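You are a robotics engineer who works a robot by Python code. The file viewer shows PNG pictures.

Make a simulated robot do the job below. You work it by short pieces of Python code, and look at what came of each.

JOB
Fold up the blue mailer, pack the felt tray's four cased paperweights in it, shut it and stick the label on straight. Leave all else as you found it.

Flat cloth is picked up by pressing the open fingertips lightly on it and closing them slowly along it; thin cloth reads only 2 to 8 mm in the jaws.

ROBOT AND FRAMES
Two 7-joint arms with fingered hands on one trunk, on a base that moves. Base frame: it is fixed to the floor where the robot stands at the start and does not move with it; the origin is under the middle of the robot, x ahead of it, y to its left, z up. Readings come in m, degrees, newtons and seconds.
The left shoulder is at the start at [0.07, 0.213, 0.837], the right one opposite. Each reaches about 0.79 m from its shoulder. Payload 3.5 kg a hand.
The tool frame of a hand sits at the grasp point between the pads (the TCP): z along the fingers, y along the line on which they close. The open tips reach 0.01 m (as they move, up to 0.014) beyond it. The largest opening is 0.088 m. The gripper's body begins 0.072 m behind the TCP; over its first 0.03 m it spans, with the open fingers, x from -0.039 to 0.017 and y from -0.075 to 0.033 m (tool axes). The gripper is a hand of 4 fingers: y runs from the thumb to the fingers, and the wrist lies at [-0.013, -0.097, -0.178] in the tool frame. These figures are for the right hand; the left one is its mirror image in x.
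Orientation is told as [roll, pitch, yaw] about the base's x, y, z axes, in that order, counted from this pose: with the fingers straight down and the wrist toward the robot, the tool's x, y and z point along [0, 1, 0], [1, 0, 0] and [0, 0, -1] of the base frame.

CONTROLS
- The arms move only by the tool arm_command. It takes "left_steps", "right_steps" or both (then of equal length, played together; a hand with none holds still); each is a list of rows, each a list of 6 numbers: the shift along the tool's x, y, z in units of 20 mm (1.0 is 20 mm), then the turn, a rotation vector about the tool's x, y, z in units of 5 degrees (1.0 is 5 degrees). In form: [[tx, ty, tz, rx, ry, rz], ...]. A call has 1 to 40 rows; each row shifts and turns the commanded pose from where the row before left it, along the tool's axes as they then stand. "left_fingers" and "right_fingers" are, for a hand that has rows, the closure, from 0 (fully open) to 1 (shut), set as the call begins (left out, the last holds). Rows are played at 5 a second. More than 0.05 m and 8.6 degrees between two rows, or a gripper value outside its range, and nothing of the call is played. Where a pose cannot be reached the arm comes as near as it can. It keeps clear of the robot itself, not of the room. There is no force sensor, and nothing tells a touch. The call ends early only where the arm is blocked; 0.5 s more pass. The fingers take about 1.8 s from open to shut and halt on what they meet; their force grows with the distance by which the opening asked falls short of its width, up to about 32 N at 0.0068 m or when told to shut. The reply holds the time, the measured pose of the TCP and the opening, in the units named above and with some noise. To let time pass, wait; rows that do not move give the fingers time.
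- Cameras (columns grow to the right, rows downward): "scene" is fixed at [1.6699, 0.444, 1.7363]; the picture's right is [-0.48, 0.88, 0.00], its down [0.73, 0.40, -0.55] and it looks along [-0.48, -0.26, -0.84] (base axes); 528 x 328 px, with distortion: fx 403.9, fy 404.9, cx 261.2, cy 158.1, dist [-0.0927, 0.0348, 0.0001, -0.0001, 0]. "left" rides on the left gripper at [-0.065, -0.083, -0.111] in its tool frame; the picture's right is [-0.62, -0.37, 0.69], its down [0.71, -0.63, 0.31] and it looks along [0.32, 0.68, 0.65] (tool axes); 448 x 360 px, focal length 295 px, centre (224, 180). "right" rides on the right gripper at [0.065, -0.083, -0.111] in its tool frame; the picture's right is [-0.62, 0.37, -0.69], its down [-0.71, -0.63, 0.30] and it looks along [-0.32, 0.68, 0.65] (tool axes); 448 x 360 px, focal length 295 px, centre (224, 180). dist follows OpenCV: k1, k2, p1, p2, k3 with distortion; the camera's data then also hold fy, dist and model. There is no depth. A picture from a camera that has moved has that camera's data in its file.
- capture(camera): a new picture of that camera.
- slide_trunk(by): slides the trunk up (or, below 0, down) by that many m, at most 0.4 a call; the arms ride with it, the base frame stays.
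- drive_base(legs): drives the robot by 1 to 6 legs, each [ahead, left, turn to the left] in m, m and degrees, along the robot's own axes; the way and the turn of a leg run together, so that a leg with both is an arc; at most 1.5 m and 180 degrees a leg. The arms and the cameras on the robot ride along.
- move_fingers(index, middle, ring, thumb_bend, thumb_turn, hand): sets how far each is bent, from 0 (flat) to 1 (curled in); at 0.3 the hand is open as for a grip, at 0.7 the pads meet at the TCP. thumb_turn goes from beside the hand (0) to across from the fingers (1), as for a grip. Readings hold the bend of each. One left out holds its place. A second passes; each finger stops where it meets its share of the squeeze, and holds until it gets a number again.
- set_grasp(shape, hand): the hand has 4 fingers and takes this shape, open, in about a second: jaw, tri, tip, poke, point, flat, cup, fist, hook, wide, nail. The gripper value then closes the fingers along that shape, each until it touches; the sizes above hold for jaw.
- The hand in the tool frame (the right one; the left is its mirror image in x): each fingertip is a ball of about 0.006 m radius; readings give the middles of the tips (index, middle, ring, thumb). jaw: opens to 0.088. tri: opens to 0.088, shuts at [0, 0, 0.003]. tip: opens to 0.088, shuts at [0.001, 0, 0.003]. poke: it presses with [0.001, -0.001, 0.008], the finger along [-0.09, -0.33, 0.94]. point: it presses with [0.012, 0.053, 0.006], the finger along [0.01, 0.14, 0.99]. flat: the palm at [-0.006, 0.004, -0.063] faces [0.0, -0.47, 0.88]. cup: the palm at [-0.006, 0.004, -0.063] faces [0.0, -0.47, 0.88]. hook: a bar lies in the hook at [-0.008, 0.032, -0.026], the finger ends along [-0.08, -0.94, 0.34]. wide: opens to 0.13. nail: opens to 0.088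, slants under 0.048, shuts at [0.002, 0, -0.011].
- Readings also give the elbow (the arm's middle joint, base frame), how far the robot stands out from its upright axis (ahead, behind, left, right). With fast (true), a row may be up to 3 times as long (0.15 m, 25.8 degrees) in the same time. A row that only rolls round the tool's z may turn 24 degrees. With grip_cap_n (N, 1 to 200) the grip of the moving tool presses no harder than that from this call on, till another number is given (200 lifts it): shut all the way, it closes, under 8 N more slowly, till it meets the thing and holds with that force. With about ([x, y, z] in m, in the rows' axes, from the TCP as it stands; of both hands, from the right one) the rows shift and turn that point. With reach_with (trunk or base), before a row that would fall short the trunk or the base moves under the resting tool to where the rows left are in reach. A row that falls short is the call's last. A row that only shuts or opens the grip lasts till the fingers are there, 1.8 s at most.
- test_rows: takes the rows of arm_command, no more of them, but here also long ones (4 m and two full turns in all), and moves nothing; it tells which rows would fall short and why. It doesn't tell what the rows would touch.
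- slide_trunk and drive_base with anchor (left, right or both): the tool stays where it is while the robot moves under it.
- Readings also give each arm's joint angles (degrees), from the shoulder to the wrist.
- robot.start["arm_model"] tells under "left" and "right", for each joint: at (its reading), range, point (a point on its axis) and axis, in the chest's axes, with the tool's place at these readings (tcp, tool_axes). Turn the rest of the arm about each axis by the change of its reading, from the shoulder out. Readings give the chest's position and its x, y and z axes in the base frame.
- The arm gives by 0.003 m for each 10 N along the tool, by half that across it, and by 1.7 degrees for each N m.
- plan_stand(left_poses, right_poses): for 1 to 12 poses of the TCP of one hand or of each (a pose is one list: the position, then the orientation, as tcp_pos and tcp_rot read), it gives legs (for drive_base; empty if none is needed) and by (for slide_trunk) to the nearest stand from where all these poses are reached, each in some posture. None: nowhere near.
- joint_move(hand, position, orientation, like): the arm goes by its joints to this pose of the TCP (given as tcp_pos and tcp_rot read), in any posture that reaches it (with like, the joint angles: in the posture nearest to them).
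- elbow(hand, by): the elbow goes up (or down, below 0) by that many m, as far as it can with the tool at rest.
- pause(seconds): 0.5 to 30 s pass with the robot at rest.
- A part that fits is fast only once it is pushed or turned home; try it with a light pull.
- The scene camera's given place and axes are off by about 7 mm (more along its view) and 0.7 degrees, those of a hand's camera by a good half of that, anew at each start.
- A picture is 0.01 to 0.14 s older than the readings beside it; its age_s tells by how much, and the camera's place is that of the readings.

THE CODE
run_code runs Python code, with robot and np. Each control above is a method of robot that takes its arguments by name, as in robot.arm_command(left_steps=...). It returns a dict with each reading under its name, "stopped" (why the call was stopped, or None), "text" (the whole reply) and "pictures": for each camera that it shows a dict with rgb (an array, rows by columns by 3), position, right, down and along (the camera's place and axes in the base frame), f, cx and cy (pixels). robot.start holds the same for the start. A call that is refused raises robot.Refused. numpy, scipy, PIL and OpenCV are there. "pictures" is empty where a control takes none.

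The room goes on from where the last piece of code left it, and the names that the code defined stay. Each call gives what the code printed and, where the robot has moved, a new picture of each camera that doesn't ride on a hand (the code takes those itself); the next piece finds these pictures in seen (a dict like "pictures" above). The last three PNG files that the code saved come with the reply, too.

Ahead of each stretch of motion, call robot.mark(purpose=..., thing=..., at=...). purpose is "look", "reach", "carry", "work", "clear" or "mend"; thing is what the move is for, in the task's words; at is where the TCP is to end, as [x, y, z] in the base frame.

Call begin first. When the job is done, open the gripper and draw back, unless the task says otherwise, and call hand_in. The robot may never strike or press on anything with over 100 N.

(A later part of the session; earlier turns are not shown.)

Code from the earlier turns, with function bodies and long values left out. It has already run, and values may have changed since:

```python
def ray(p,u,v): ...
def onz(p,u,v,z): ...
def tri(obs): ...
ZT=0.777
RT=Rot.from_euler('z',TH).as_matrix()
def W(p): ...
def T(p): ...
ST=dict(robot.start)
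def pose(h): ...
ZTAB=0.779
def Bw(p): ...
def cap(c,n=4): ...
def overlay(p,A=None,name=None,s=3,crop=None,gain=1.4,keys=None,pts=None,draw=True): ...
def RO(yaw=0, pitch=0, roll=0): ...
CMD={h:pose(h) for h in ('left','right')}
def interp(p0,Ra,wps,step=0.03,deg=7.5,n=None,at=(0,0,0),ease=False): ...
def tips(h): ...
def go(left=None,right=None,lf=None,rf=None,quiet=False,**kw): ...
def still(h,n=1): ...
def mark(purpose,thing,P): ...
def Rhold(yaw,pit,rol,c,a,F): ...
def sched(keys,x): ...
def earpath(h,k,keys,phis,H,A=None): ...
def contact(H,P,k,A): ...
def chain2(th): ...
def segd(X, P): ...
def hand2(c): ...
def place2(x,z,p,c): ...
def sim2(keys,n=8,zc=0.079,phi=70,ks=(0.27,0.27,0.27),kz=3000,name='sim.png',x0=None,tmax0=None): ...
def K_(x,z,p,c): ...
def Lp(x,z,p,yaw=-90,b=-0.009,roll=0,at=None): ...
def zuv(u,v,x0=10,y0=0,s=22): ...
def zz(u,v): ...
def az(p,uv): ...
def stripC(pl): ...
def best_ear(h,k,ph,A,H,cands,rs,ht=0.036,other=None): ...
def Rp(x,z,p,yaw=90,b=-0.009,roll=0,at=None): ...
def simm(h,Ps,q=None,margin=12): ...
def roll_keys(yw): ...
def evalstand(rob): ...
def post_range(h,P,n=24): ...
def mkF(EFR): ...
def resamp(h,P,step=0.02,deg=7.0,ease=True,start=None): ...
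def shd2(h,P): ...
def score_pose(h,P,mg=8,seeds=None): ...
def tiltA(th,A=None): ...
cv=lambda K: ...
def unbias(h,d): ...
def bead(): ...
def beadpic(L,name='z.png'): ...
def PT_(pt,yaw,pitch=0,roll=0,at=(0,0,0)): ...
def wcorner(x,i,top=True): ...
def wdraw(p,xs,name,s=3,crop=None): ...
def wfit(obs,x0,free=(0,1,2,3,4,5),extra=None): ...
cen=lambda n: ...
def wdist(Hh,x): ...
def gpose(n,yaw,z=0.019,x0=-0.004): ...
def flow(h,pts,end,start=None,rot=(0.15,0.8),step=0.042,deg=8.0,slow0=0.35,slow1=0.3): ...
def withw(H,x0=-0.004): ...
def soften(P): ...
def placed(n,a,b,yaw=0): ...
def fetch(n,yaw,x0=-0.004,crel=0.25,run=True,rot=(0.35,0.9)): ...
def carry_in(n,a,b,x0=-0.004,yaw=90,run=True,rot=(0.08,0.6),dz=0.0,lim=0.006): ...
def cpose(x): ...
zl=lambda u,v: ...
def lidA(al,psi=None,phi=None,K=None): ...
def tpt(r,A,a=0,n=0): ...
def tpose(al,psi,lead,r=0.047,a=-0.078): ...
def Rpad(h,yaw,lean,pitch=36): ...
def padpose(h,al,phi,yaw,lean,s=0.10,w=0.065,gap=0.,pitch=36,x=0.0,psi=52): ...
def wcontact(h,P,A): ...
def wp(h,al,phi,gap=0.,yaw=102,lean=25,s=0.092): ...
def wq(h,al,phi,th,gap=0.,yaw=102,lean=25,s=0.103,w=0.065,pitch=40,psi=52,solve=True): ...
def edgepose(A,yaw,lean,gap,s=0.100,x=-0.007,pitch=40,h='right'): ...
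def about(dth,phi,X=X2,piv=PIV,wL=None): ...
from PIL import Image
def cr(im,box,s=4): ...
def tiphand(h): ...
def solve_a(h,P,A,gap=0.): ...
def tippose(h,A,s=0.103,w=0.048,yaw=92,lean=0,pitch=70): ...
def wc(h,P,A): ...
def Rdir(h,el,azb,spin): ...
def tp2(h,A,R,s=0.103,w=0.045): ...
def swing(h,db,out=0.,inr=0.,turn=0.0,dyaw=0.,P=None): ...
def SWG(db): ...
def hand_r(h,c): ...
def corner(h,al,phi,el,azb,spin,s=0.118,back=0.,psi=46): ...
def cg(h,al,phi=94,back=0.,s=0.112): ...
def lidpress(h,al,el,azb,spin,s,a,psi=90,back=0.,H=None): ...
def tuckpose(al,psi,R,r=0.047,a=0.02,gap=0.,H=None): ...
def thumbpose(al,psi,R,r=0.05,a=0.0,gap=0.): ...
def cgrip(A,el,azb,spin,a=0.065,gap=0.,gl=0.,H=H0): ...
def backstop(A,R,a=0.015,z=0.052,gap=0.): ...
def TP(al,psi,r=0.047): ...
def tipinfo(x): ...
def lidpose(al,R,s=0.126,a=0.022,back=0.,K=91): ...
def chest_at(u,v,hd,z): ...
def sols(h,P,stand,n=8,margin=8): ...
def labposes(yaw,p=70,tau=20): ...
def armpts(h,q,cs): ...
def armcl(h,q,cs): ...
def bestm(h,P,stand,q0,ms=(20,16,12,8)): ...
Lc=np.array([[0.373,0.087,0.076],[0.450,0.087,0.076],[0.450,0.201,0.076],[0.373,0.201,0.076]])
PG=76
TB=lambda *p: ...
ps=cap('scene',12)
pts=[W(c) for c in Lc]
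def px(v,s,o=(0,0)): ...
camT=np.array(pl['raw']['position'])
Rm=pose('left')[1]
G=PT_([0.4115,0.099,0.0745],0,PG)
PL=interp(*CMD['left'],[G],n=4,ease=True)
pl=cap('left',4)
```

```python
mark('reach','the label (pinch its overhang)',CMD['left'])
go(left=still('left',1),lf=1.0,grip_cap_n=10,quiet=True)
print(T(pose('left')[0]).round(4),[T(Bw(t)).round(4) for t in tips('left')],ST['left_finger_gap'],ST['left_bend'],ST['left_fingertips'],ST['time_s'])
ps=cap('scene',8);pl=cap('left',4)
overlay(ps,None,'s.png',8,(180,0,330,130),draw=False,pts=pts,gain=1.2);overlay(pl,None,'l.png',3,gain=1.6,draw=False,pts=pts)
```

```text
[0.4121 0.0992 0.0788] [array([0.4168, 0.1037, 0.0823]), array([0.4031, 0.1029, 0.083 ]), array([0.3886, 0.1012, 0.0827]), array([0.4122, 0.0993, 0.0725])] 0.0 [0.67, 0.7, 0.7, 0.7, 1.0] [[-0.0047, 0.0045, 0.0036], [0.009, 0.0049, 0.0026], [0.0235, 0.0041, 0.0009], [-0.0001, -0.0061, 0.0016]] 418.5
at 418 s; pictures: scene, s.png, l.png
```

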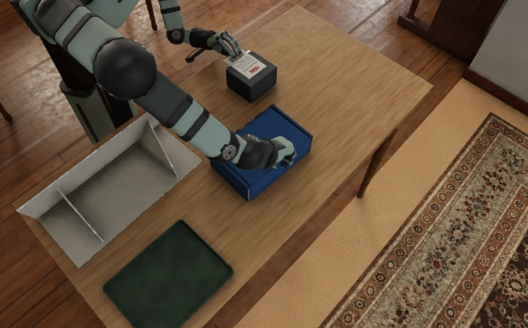

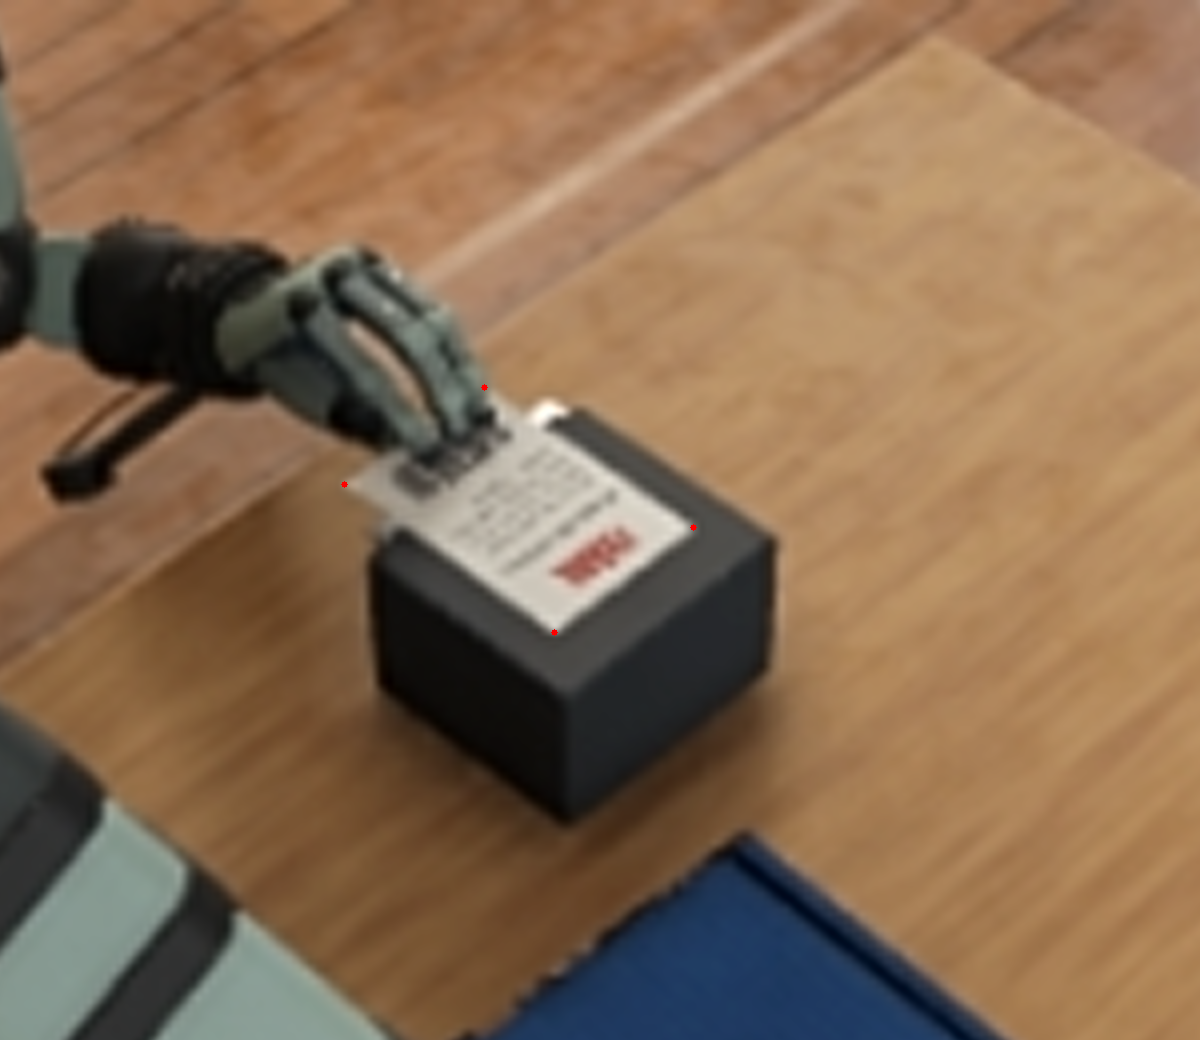

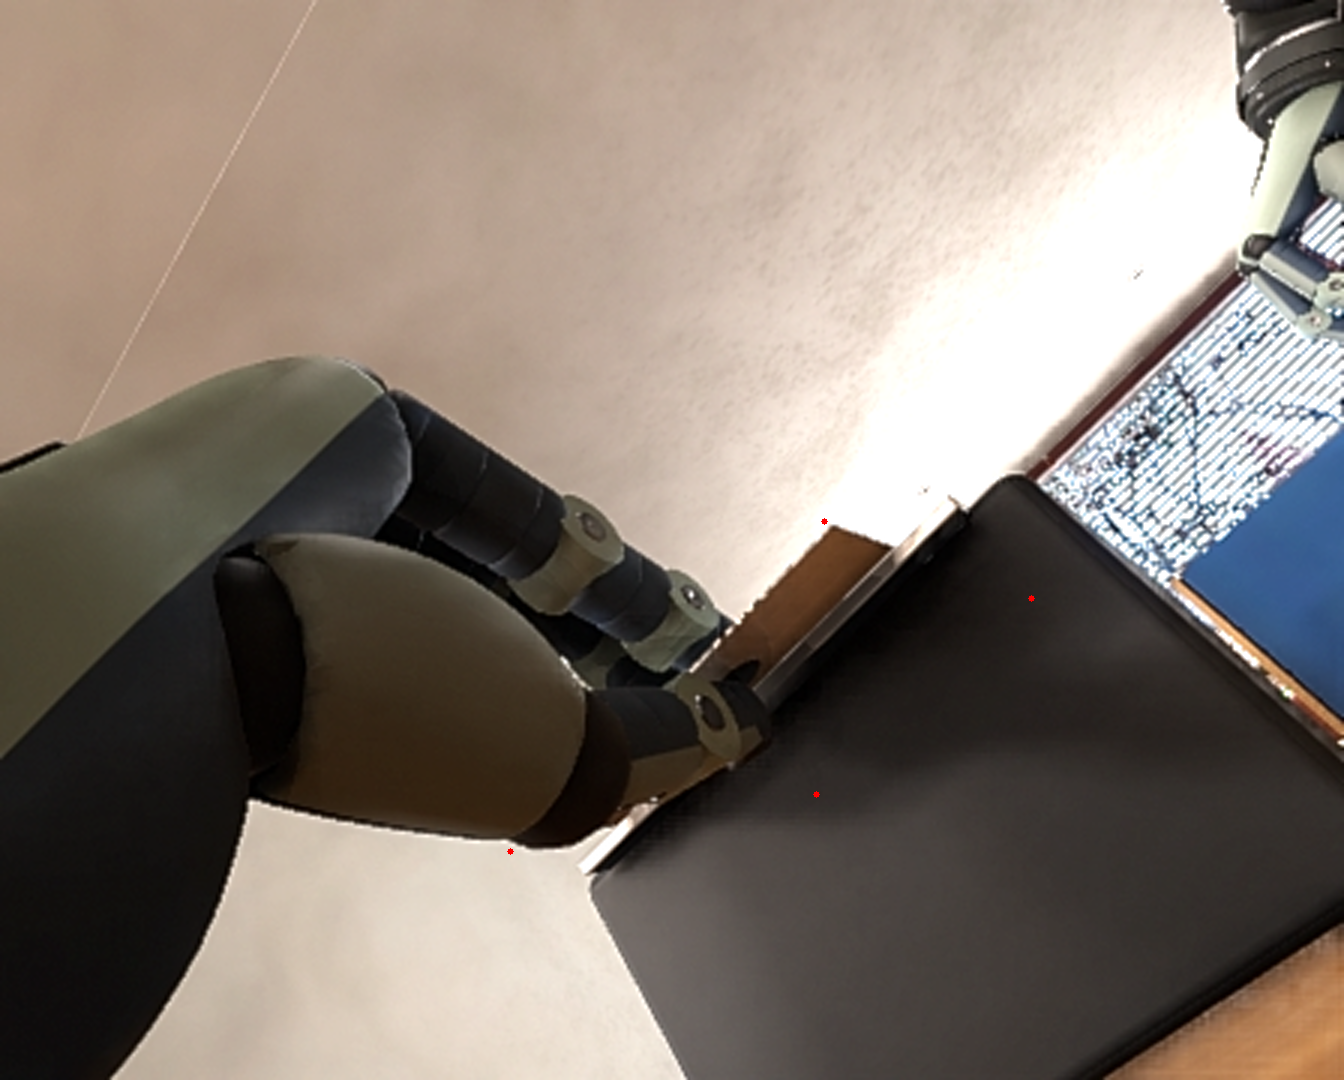

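```python
def relT(h,d,R=None,frm=None):
    p,R_=frm or CMD[h];return p+RT@np.array(d,float),(R_ if R is None else RT@R)
PL=interp(*CMD['left'],[relT('left',[0,0.001,0.016])],n=3,ease=True)
mark('carry','the label (peel it off the dispenser)',PL)
go(left=PL,quiet=True)
print(T(pose('left')[0]).round(4),T(CMD['left'][0]).round(4),ST['left_finger_gap'],ST['left_bend'],ST['left_fingertips'],ST['time_s'])
ps=cap('scene',8);pl=cap('left',4)
overlay(ps,None,'s.png',8,(180,0,330,130),draw=False,pts=pts,gain=1.2);overlay(pl,None,'l.png',3,gain=1.6,draw=False,pts=pts)
```

```text
[0.4117 0.0999 0.0925] [0.4115 0.1    0.0925] 0.0 [0.7, 0.71, 0.72, 0.71, 1.0] [[-0.0055, 0.0018, 0.0029], [0.0097, 0.0041, 0.0033], [0.0239, 0.0003, 0.0006], [-0.0001, -0.0061, 0.0016]] 419.5
at 420 s; pictures: scene, s.png, l.png
```

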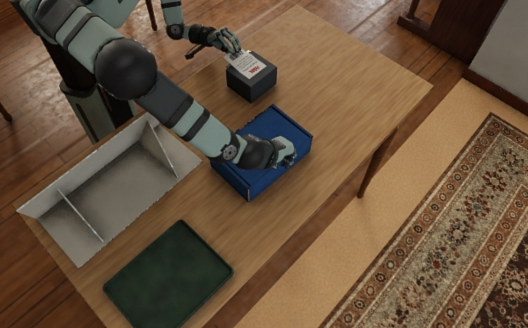

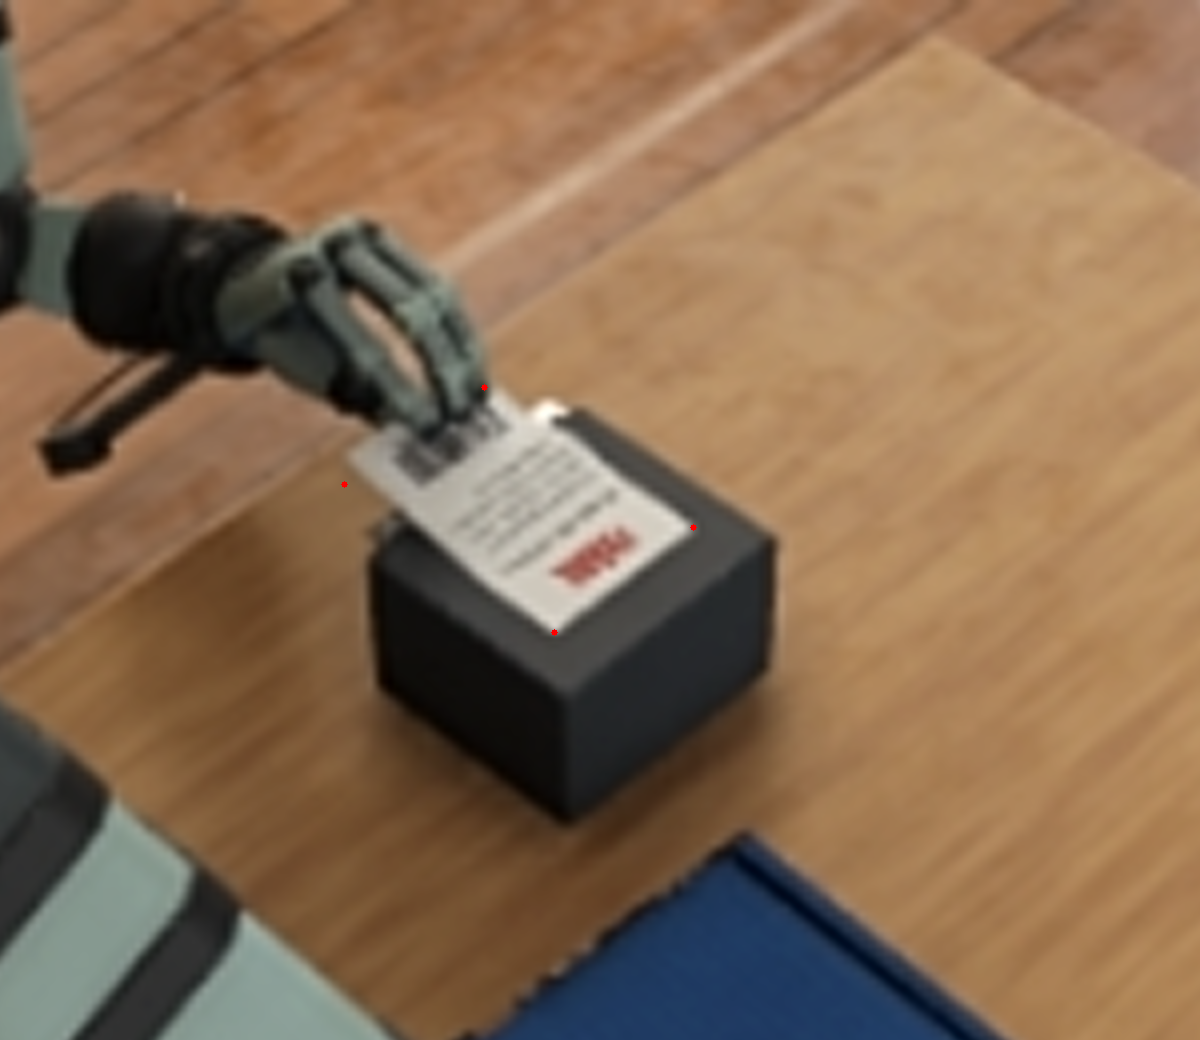

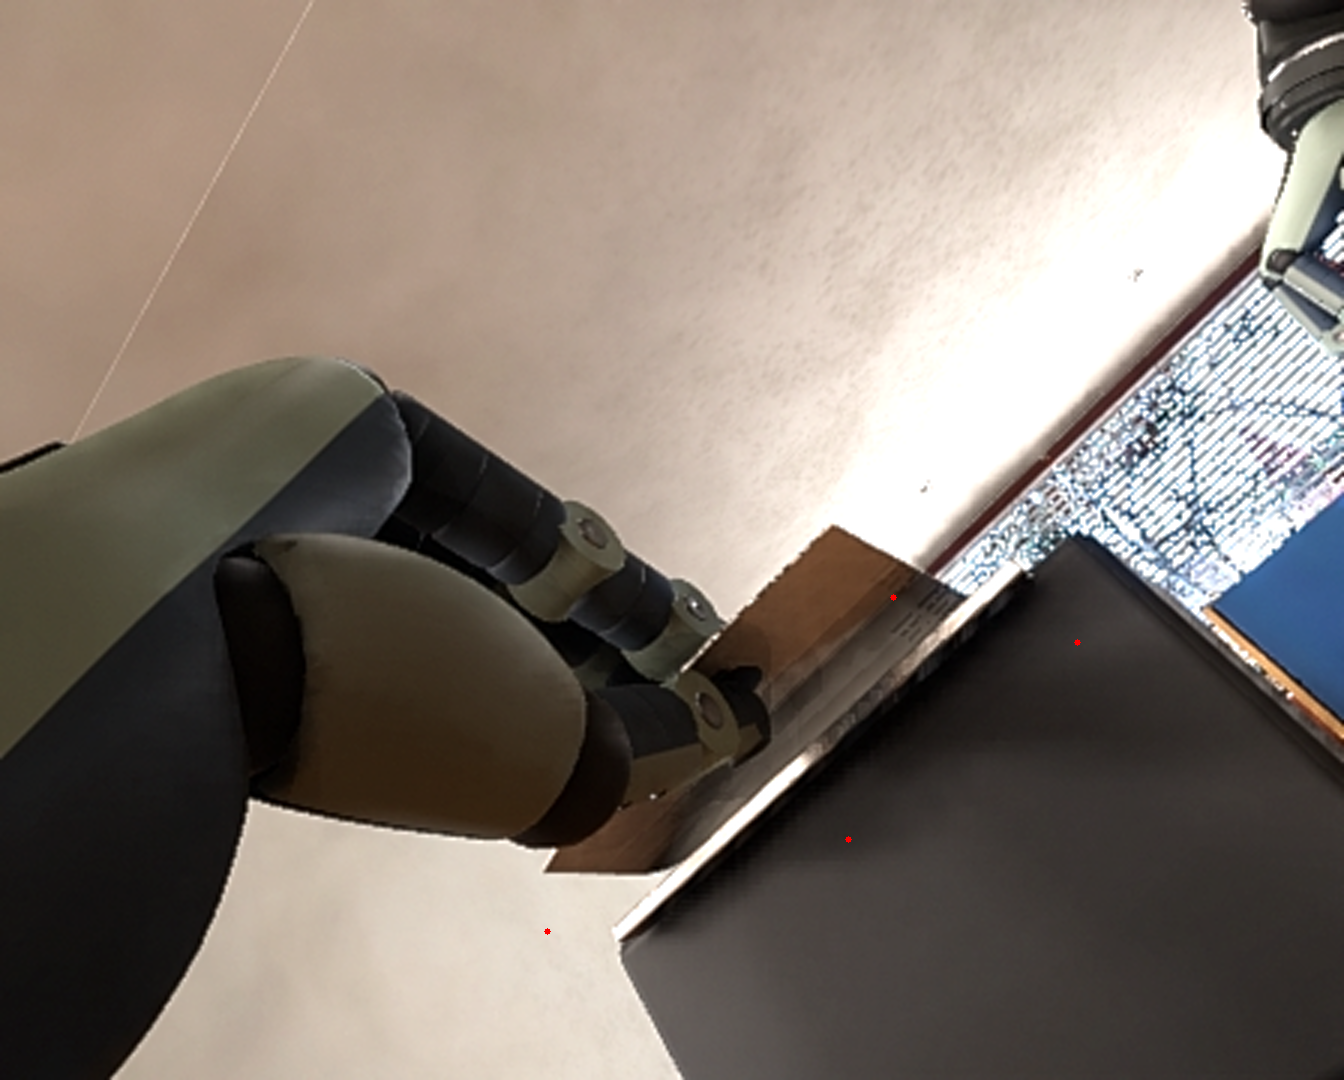

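```python
X,e=tri([(pl,*px((832,526),3)),(ps,*px((347,456),8,(180,0)))]);print('near right',T(X).round(4),e)
o,r_=ray(pl,*px((545,872),3));
for t in np.roots([1,2*r_@(o-X),(o-X)@(o-X)-0.0765**2]): print('near left',T(o+t*r_).round(4))
B0=relT('left',[0,-0.001,-0.016])
PL=[relT('left',[0,f,h],RO(0,p_,0),frm=B0) for f,h,p_ in [(0.003,0.022,75),(0.007,0.032,73),(0.012,0.043,71),(0.017,0.052,69),(0.020,0.057,68)]]
mark('carry','the label (peel it off the dispenser)',PL)
go(left=PL,quiet=True)
print(T(pose('left')[0]).round(4),T(CMD['left'][0]).round(4),ST['left_finger_gap'],ST['left_bend'],ST['left_fingertips'],ST['time_s'],ST['left_joint angles'])
ps=cap('scene',8);pl=cap('left',4)
overlay(ps,None,'s.png',8,(180,0,330,130),draw=False,pts=pts,gain=1.2);overlay(pl,None,'l.png',3,gain=1.6,draw=False,pts=pts)
```

```text
near right [0.4494 0.0889 0.0908] [0.0006, 0.0006]
near left [0.3732 0.0925 0.0856]
near left [0.4353 0.0218 0.057 ]
[0.4118 0.117  0.1329] [0.4115 0.119  0.1335] 0.0 [0.7, 0.7, 0.72, 0.71, 1.0] [[-0.0055, 0.0018, 0.0029], [0.0097, 0.0051, 0.0026], [0.0236, 0.0006, -0.0001], [0.0, -0.0055, 0.0023]] 421.3 [-11.2, 49.8, 111.1, 102.0, -62.7, -33.9, -142.0]
at 421 s; pictures: scene, s.png, l.png
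```

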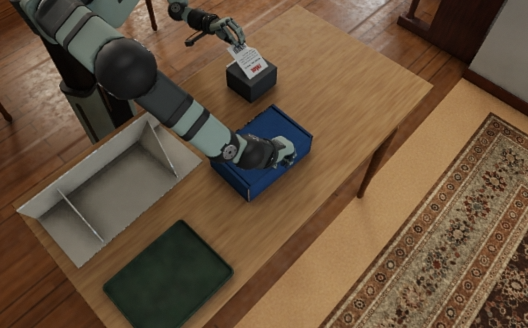

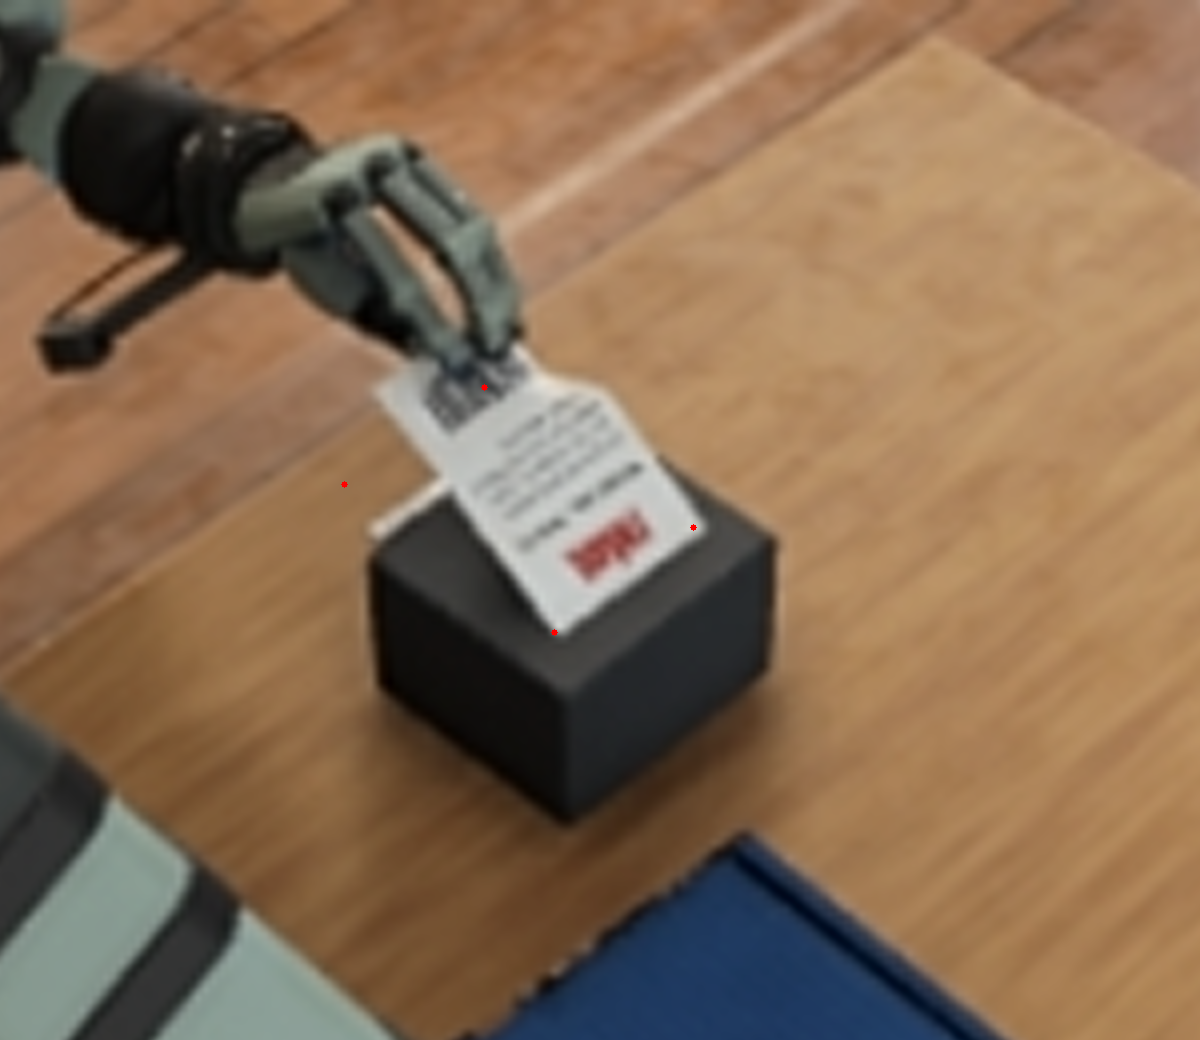

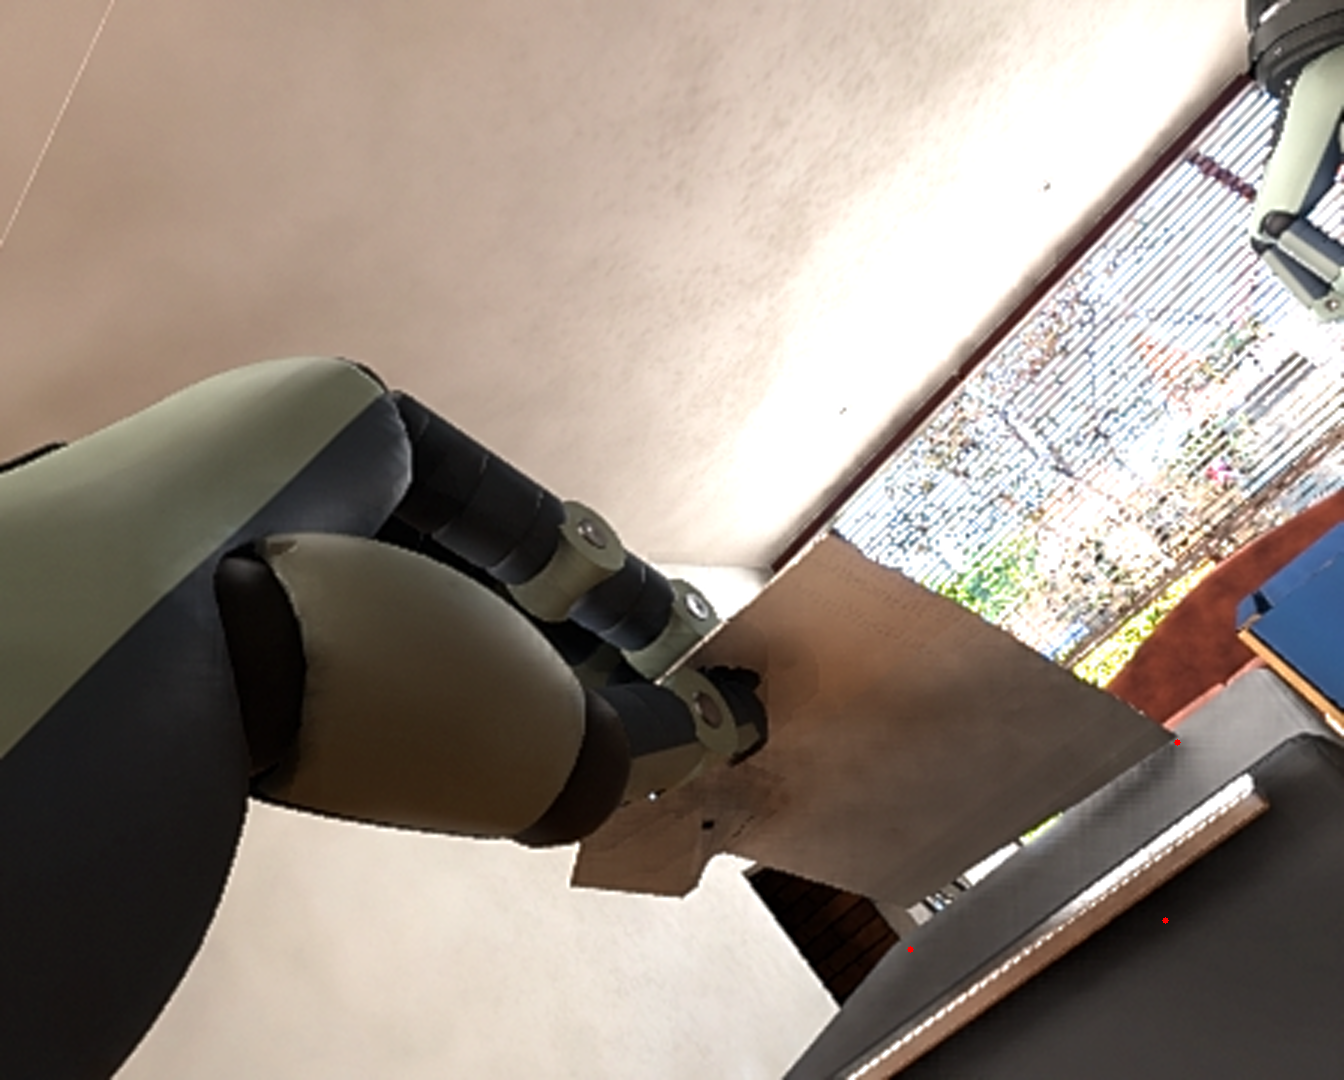

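```python
def totool(X,h='left',p=None):
    R=pose(h)[1];o=np.array(p['raw']['position'])-R@np.array([-0.065,-0.083,-0.111]) if p is not None else pose(h)[0]
    return (np.array(X)-o)@R
C={}
for nm,a,b in [('NR',(832,532),(371,390)),('FR',(1176,736),(555,635)),('FL',(905,908),(706,527))]:
    X,e=tri([(pl,*px(a,3)),(ps,*px(b,8,(180,0)))]);C[nm]=X;print(nm,T(X).round(4),e,'tool',totool(X,p=pl).round(4))
print(np.linalg.norm(C['FR']-C['FL']),np.linalg.norm(C['FR']-C['NR']))
overlay(pl,None,'l.png',6,(180,160,420,330),gain=2.0,draw=False)
overlay(ps,None,'s.png',16,(215,25,285,95),gain=1.1,draw=False)
```

```text
NR [0.448  0.1039 0.1319] [0.001, 0.001] tool [-0.0363 -0.0067 -0.0123]
FR [0.4509 0.2025 0.0767] [0.0005, 0.0005] tool [-0.0387 -0.0216  0.0997]
FL [0.375 0.209 0.083] [0.0, 0.0] tool [ 0.0371 -0.0131  0.1032]
0.07636564285444242 0.11301562893088009
at 421 s; pictures: l.png, s.png
```

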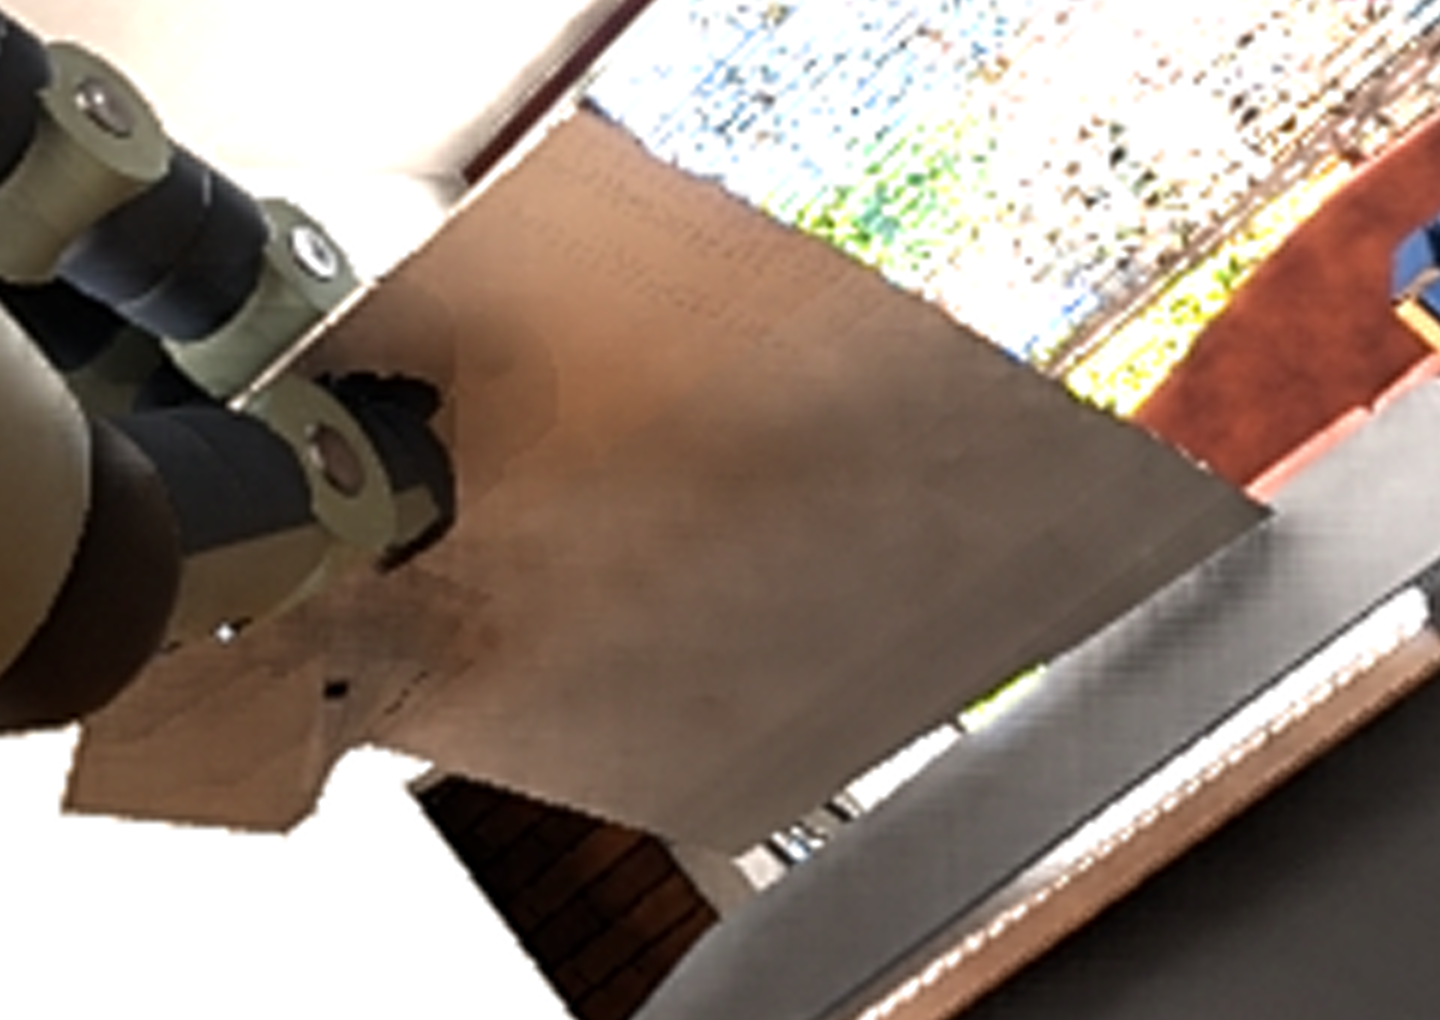

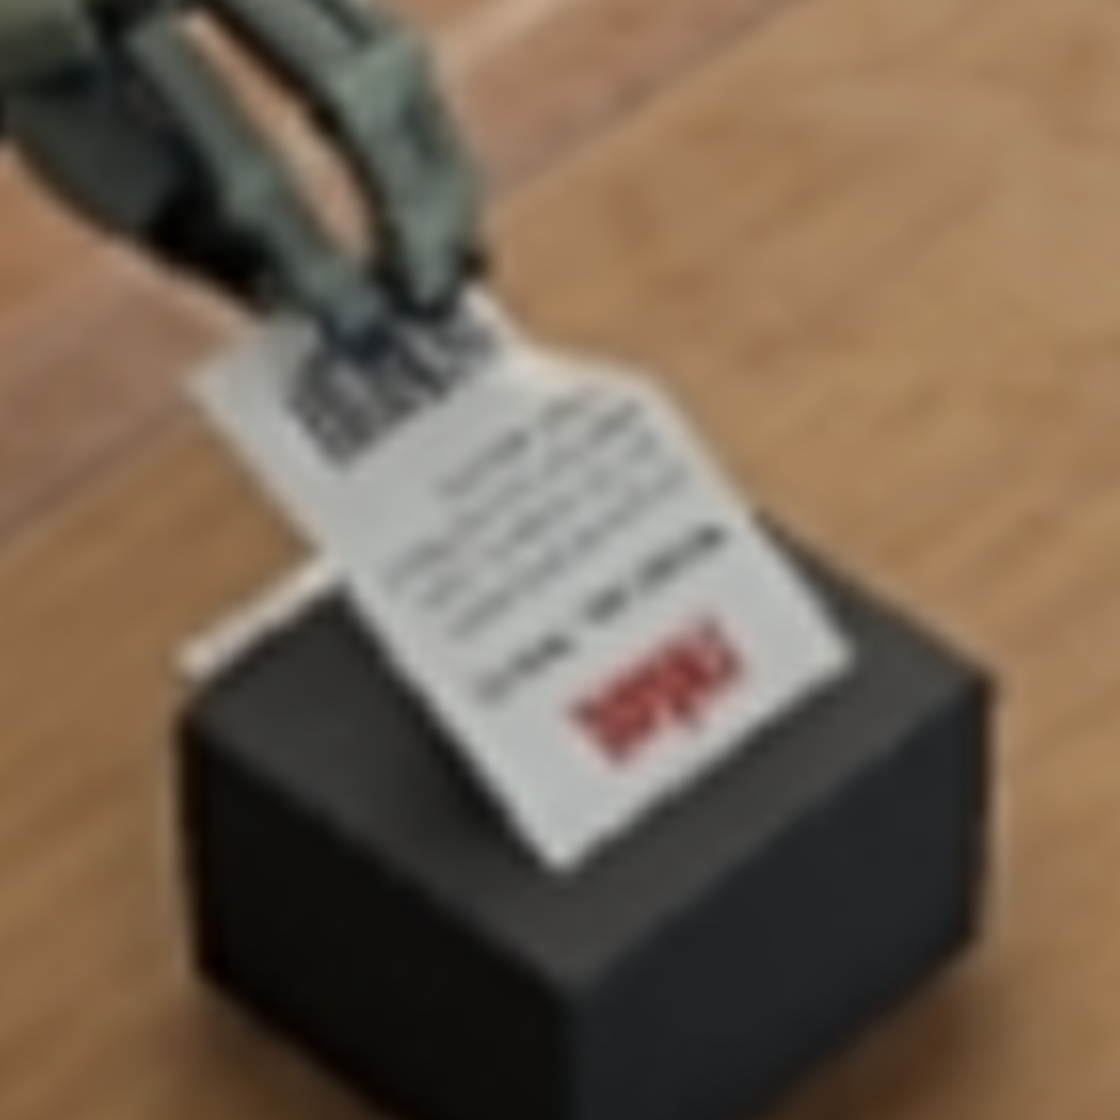

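```python
B1=CMD['left']
PL=[relT('left',d,RO(0,p_,0),frm=B1) for d,p_ in [([0.0005,0.003,0.006],68.5),([0.002,0.007,0.015],69.5),([0.006,0.011,0.023],71),([0.011,0.014,0.027],72)]]
mark('carry','the label (lift it clear of the dispenser)',PL)
go(left=PL,quiet=True)
print(T(pose('left')[0]).round(4),T(CMD['left'][0]).round(4),ST['left_finger_gap'],ST['left_bend'],ST['left_fingertips'],ST['time_s'],ST['left_joint angles'])
ps=cap('scene',8);pl=cap('left',4)
overlay(ps,None,'s.png',8,(180,0,330,130),draw=False,pts=pts,gain=1.2);overlay(pl,None,'l.png',3,gain=1.6,draw=False,pts=pts)
```

```text
[0.4213 0.1309 0.1626] [0.4225 0.133  0.1605] 0.0 [0.7, 0.7, 0.72, 0.71, 1.0] [[-0.0055, 0.0018, 0.0029], [0.0097, 0.0051, 0.0026], [0.0236, 0.0006, -0.0001], [0.0, -0.0055, 0.0023]] 422.5 [-9.2, 49.2, 109.8, 105.8, -63.0, -33.9, -145.2]
at 422 s; pictures: scene, s.png, l.png
```

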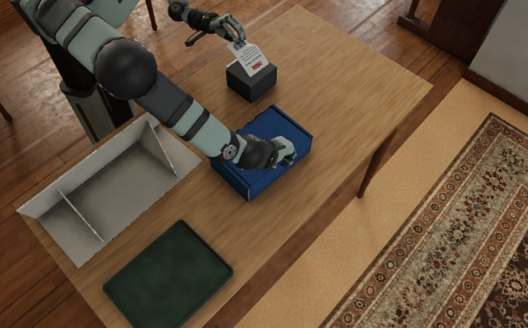

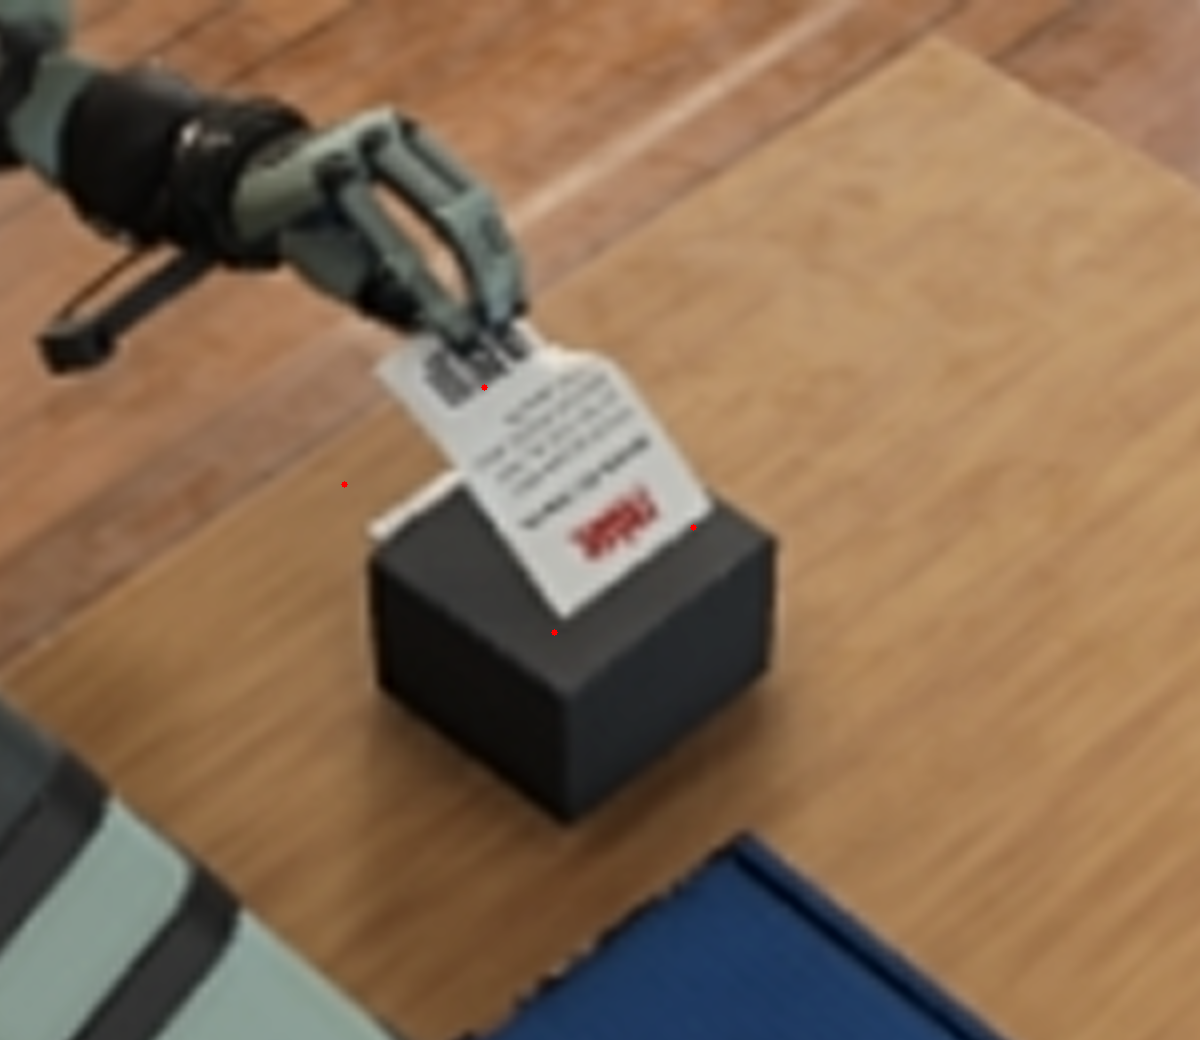

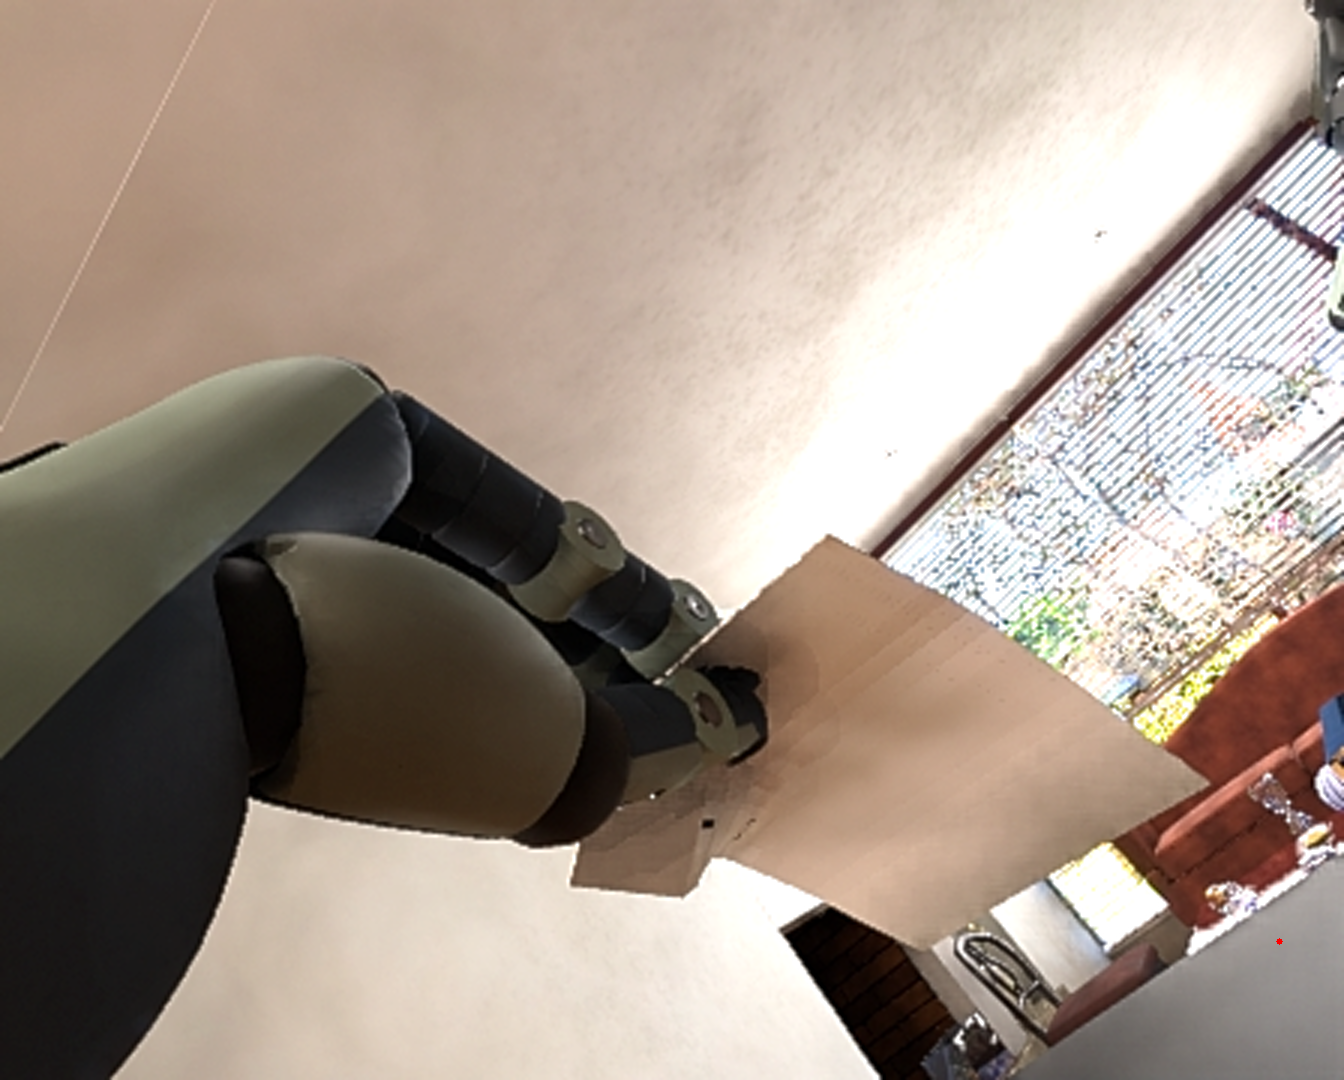

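```python
ps=cap('scene',16);pl=cap('left',6)
a=overlay(pl,None,None,6,(180,160,420,330),gain=1.5,draw=False);Image.fromarray(a).save('l.png')
overlay(ps,None,'s.png',16,(215,20,285,90),gain=1.1,draw=False)
for nm,a,b in [('NR',(830,535),(373,370)),('FR',(1211,786),(565,620)),('FL',(925,952),(714,507))]:
    X,e=tri([(pl,*px(a,3)),(ps,*px(b,8,(180,0)))]);C[nm]=X;print(nm,T(X).round(4),e,'tool',totool(X,p=pl).round(4))
print(np.linalg.norm(C['FR']-C['FL']),np.linalg.norm(C['FR']-C['NR']))
```

```text
NR [0.4587 0.1185 0.1586] [0.0, 0.0] tool [-0.036  -0.0069 -0.0111]
FR [0.4591 0.2158 0.1   ] [0.0003, 0.0003] tool [-0.0365 -0.0328  0.0996]
FL [0.3844 0.2208 0.1077] [0.0001, 0.0001] tool [ 0.0383 -0.0241  0.1019]
0.07529423396876933 0.11364876248307874
at 422 s; pictures: l.png, s.png
```

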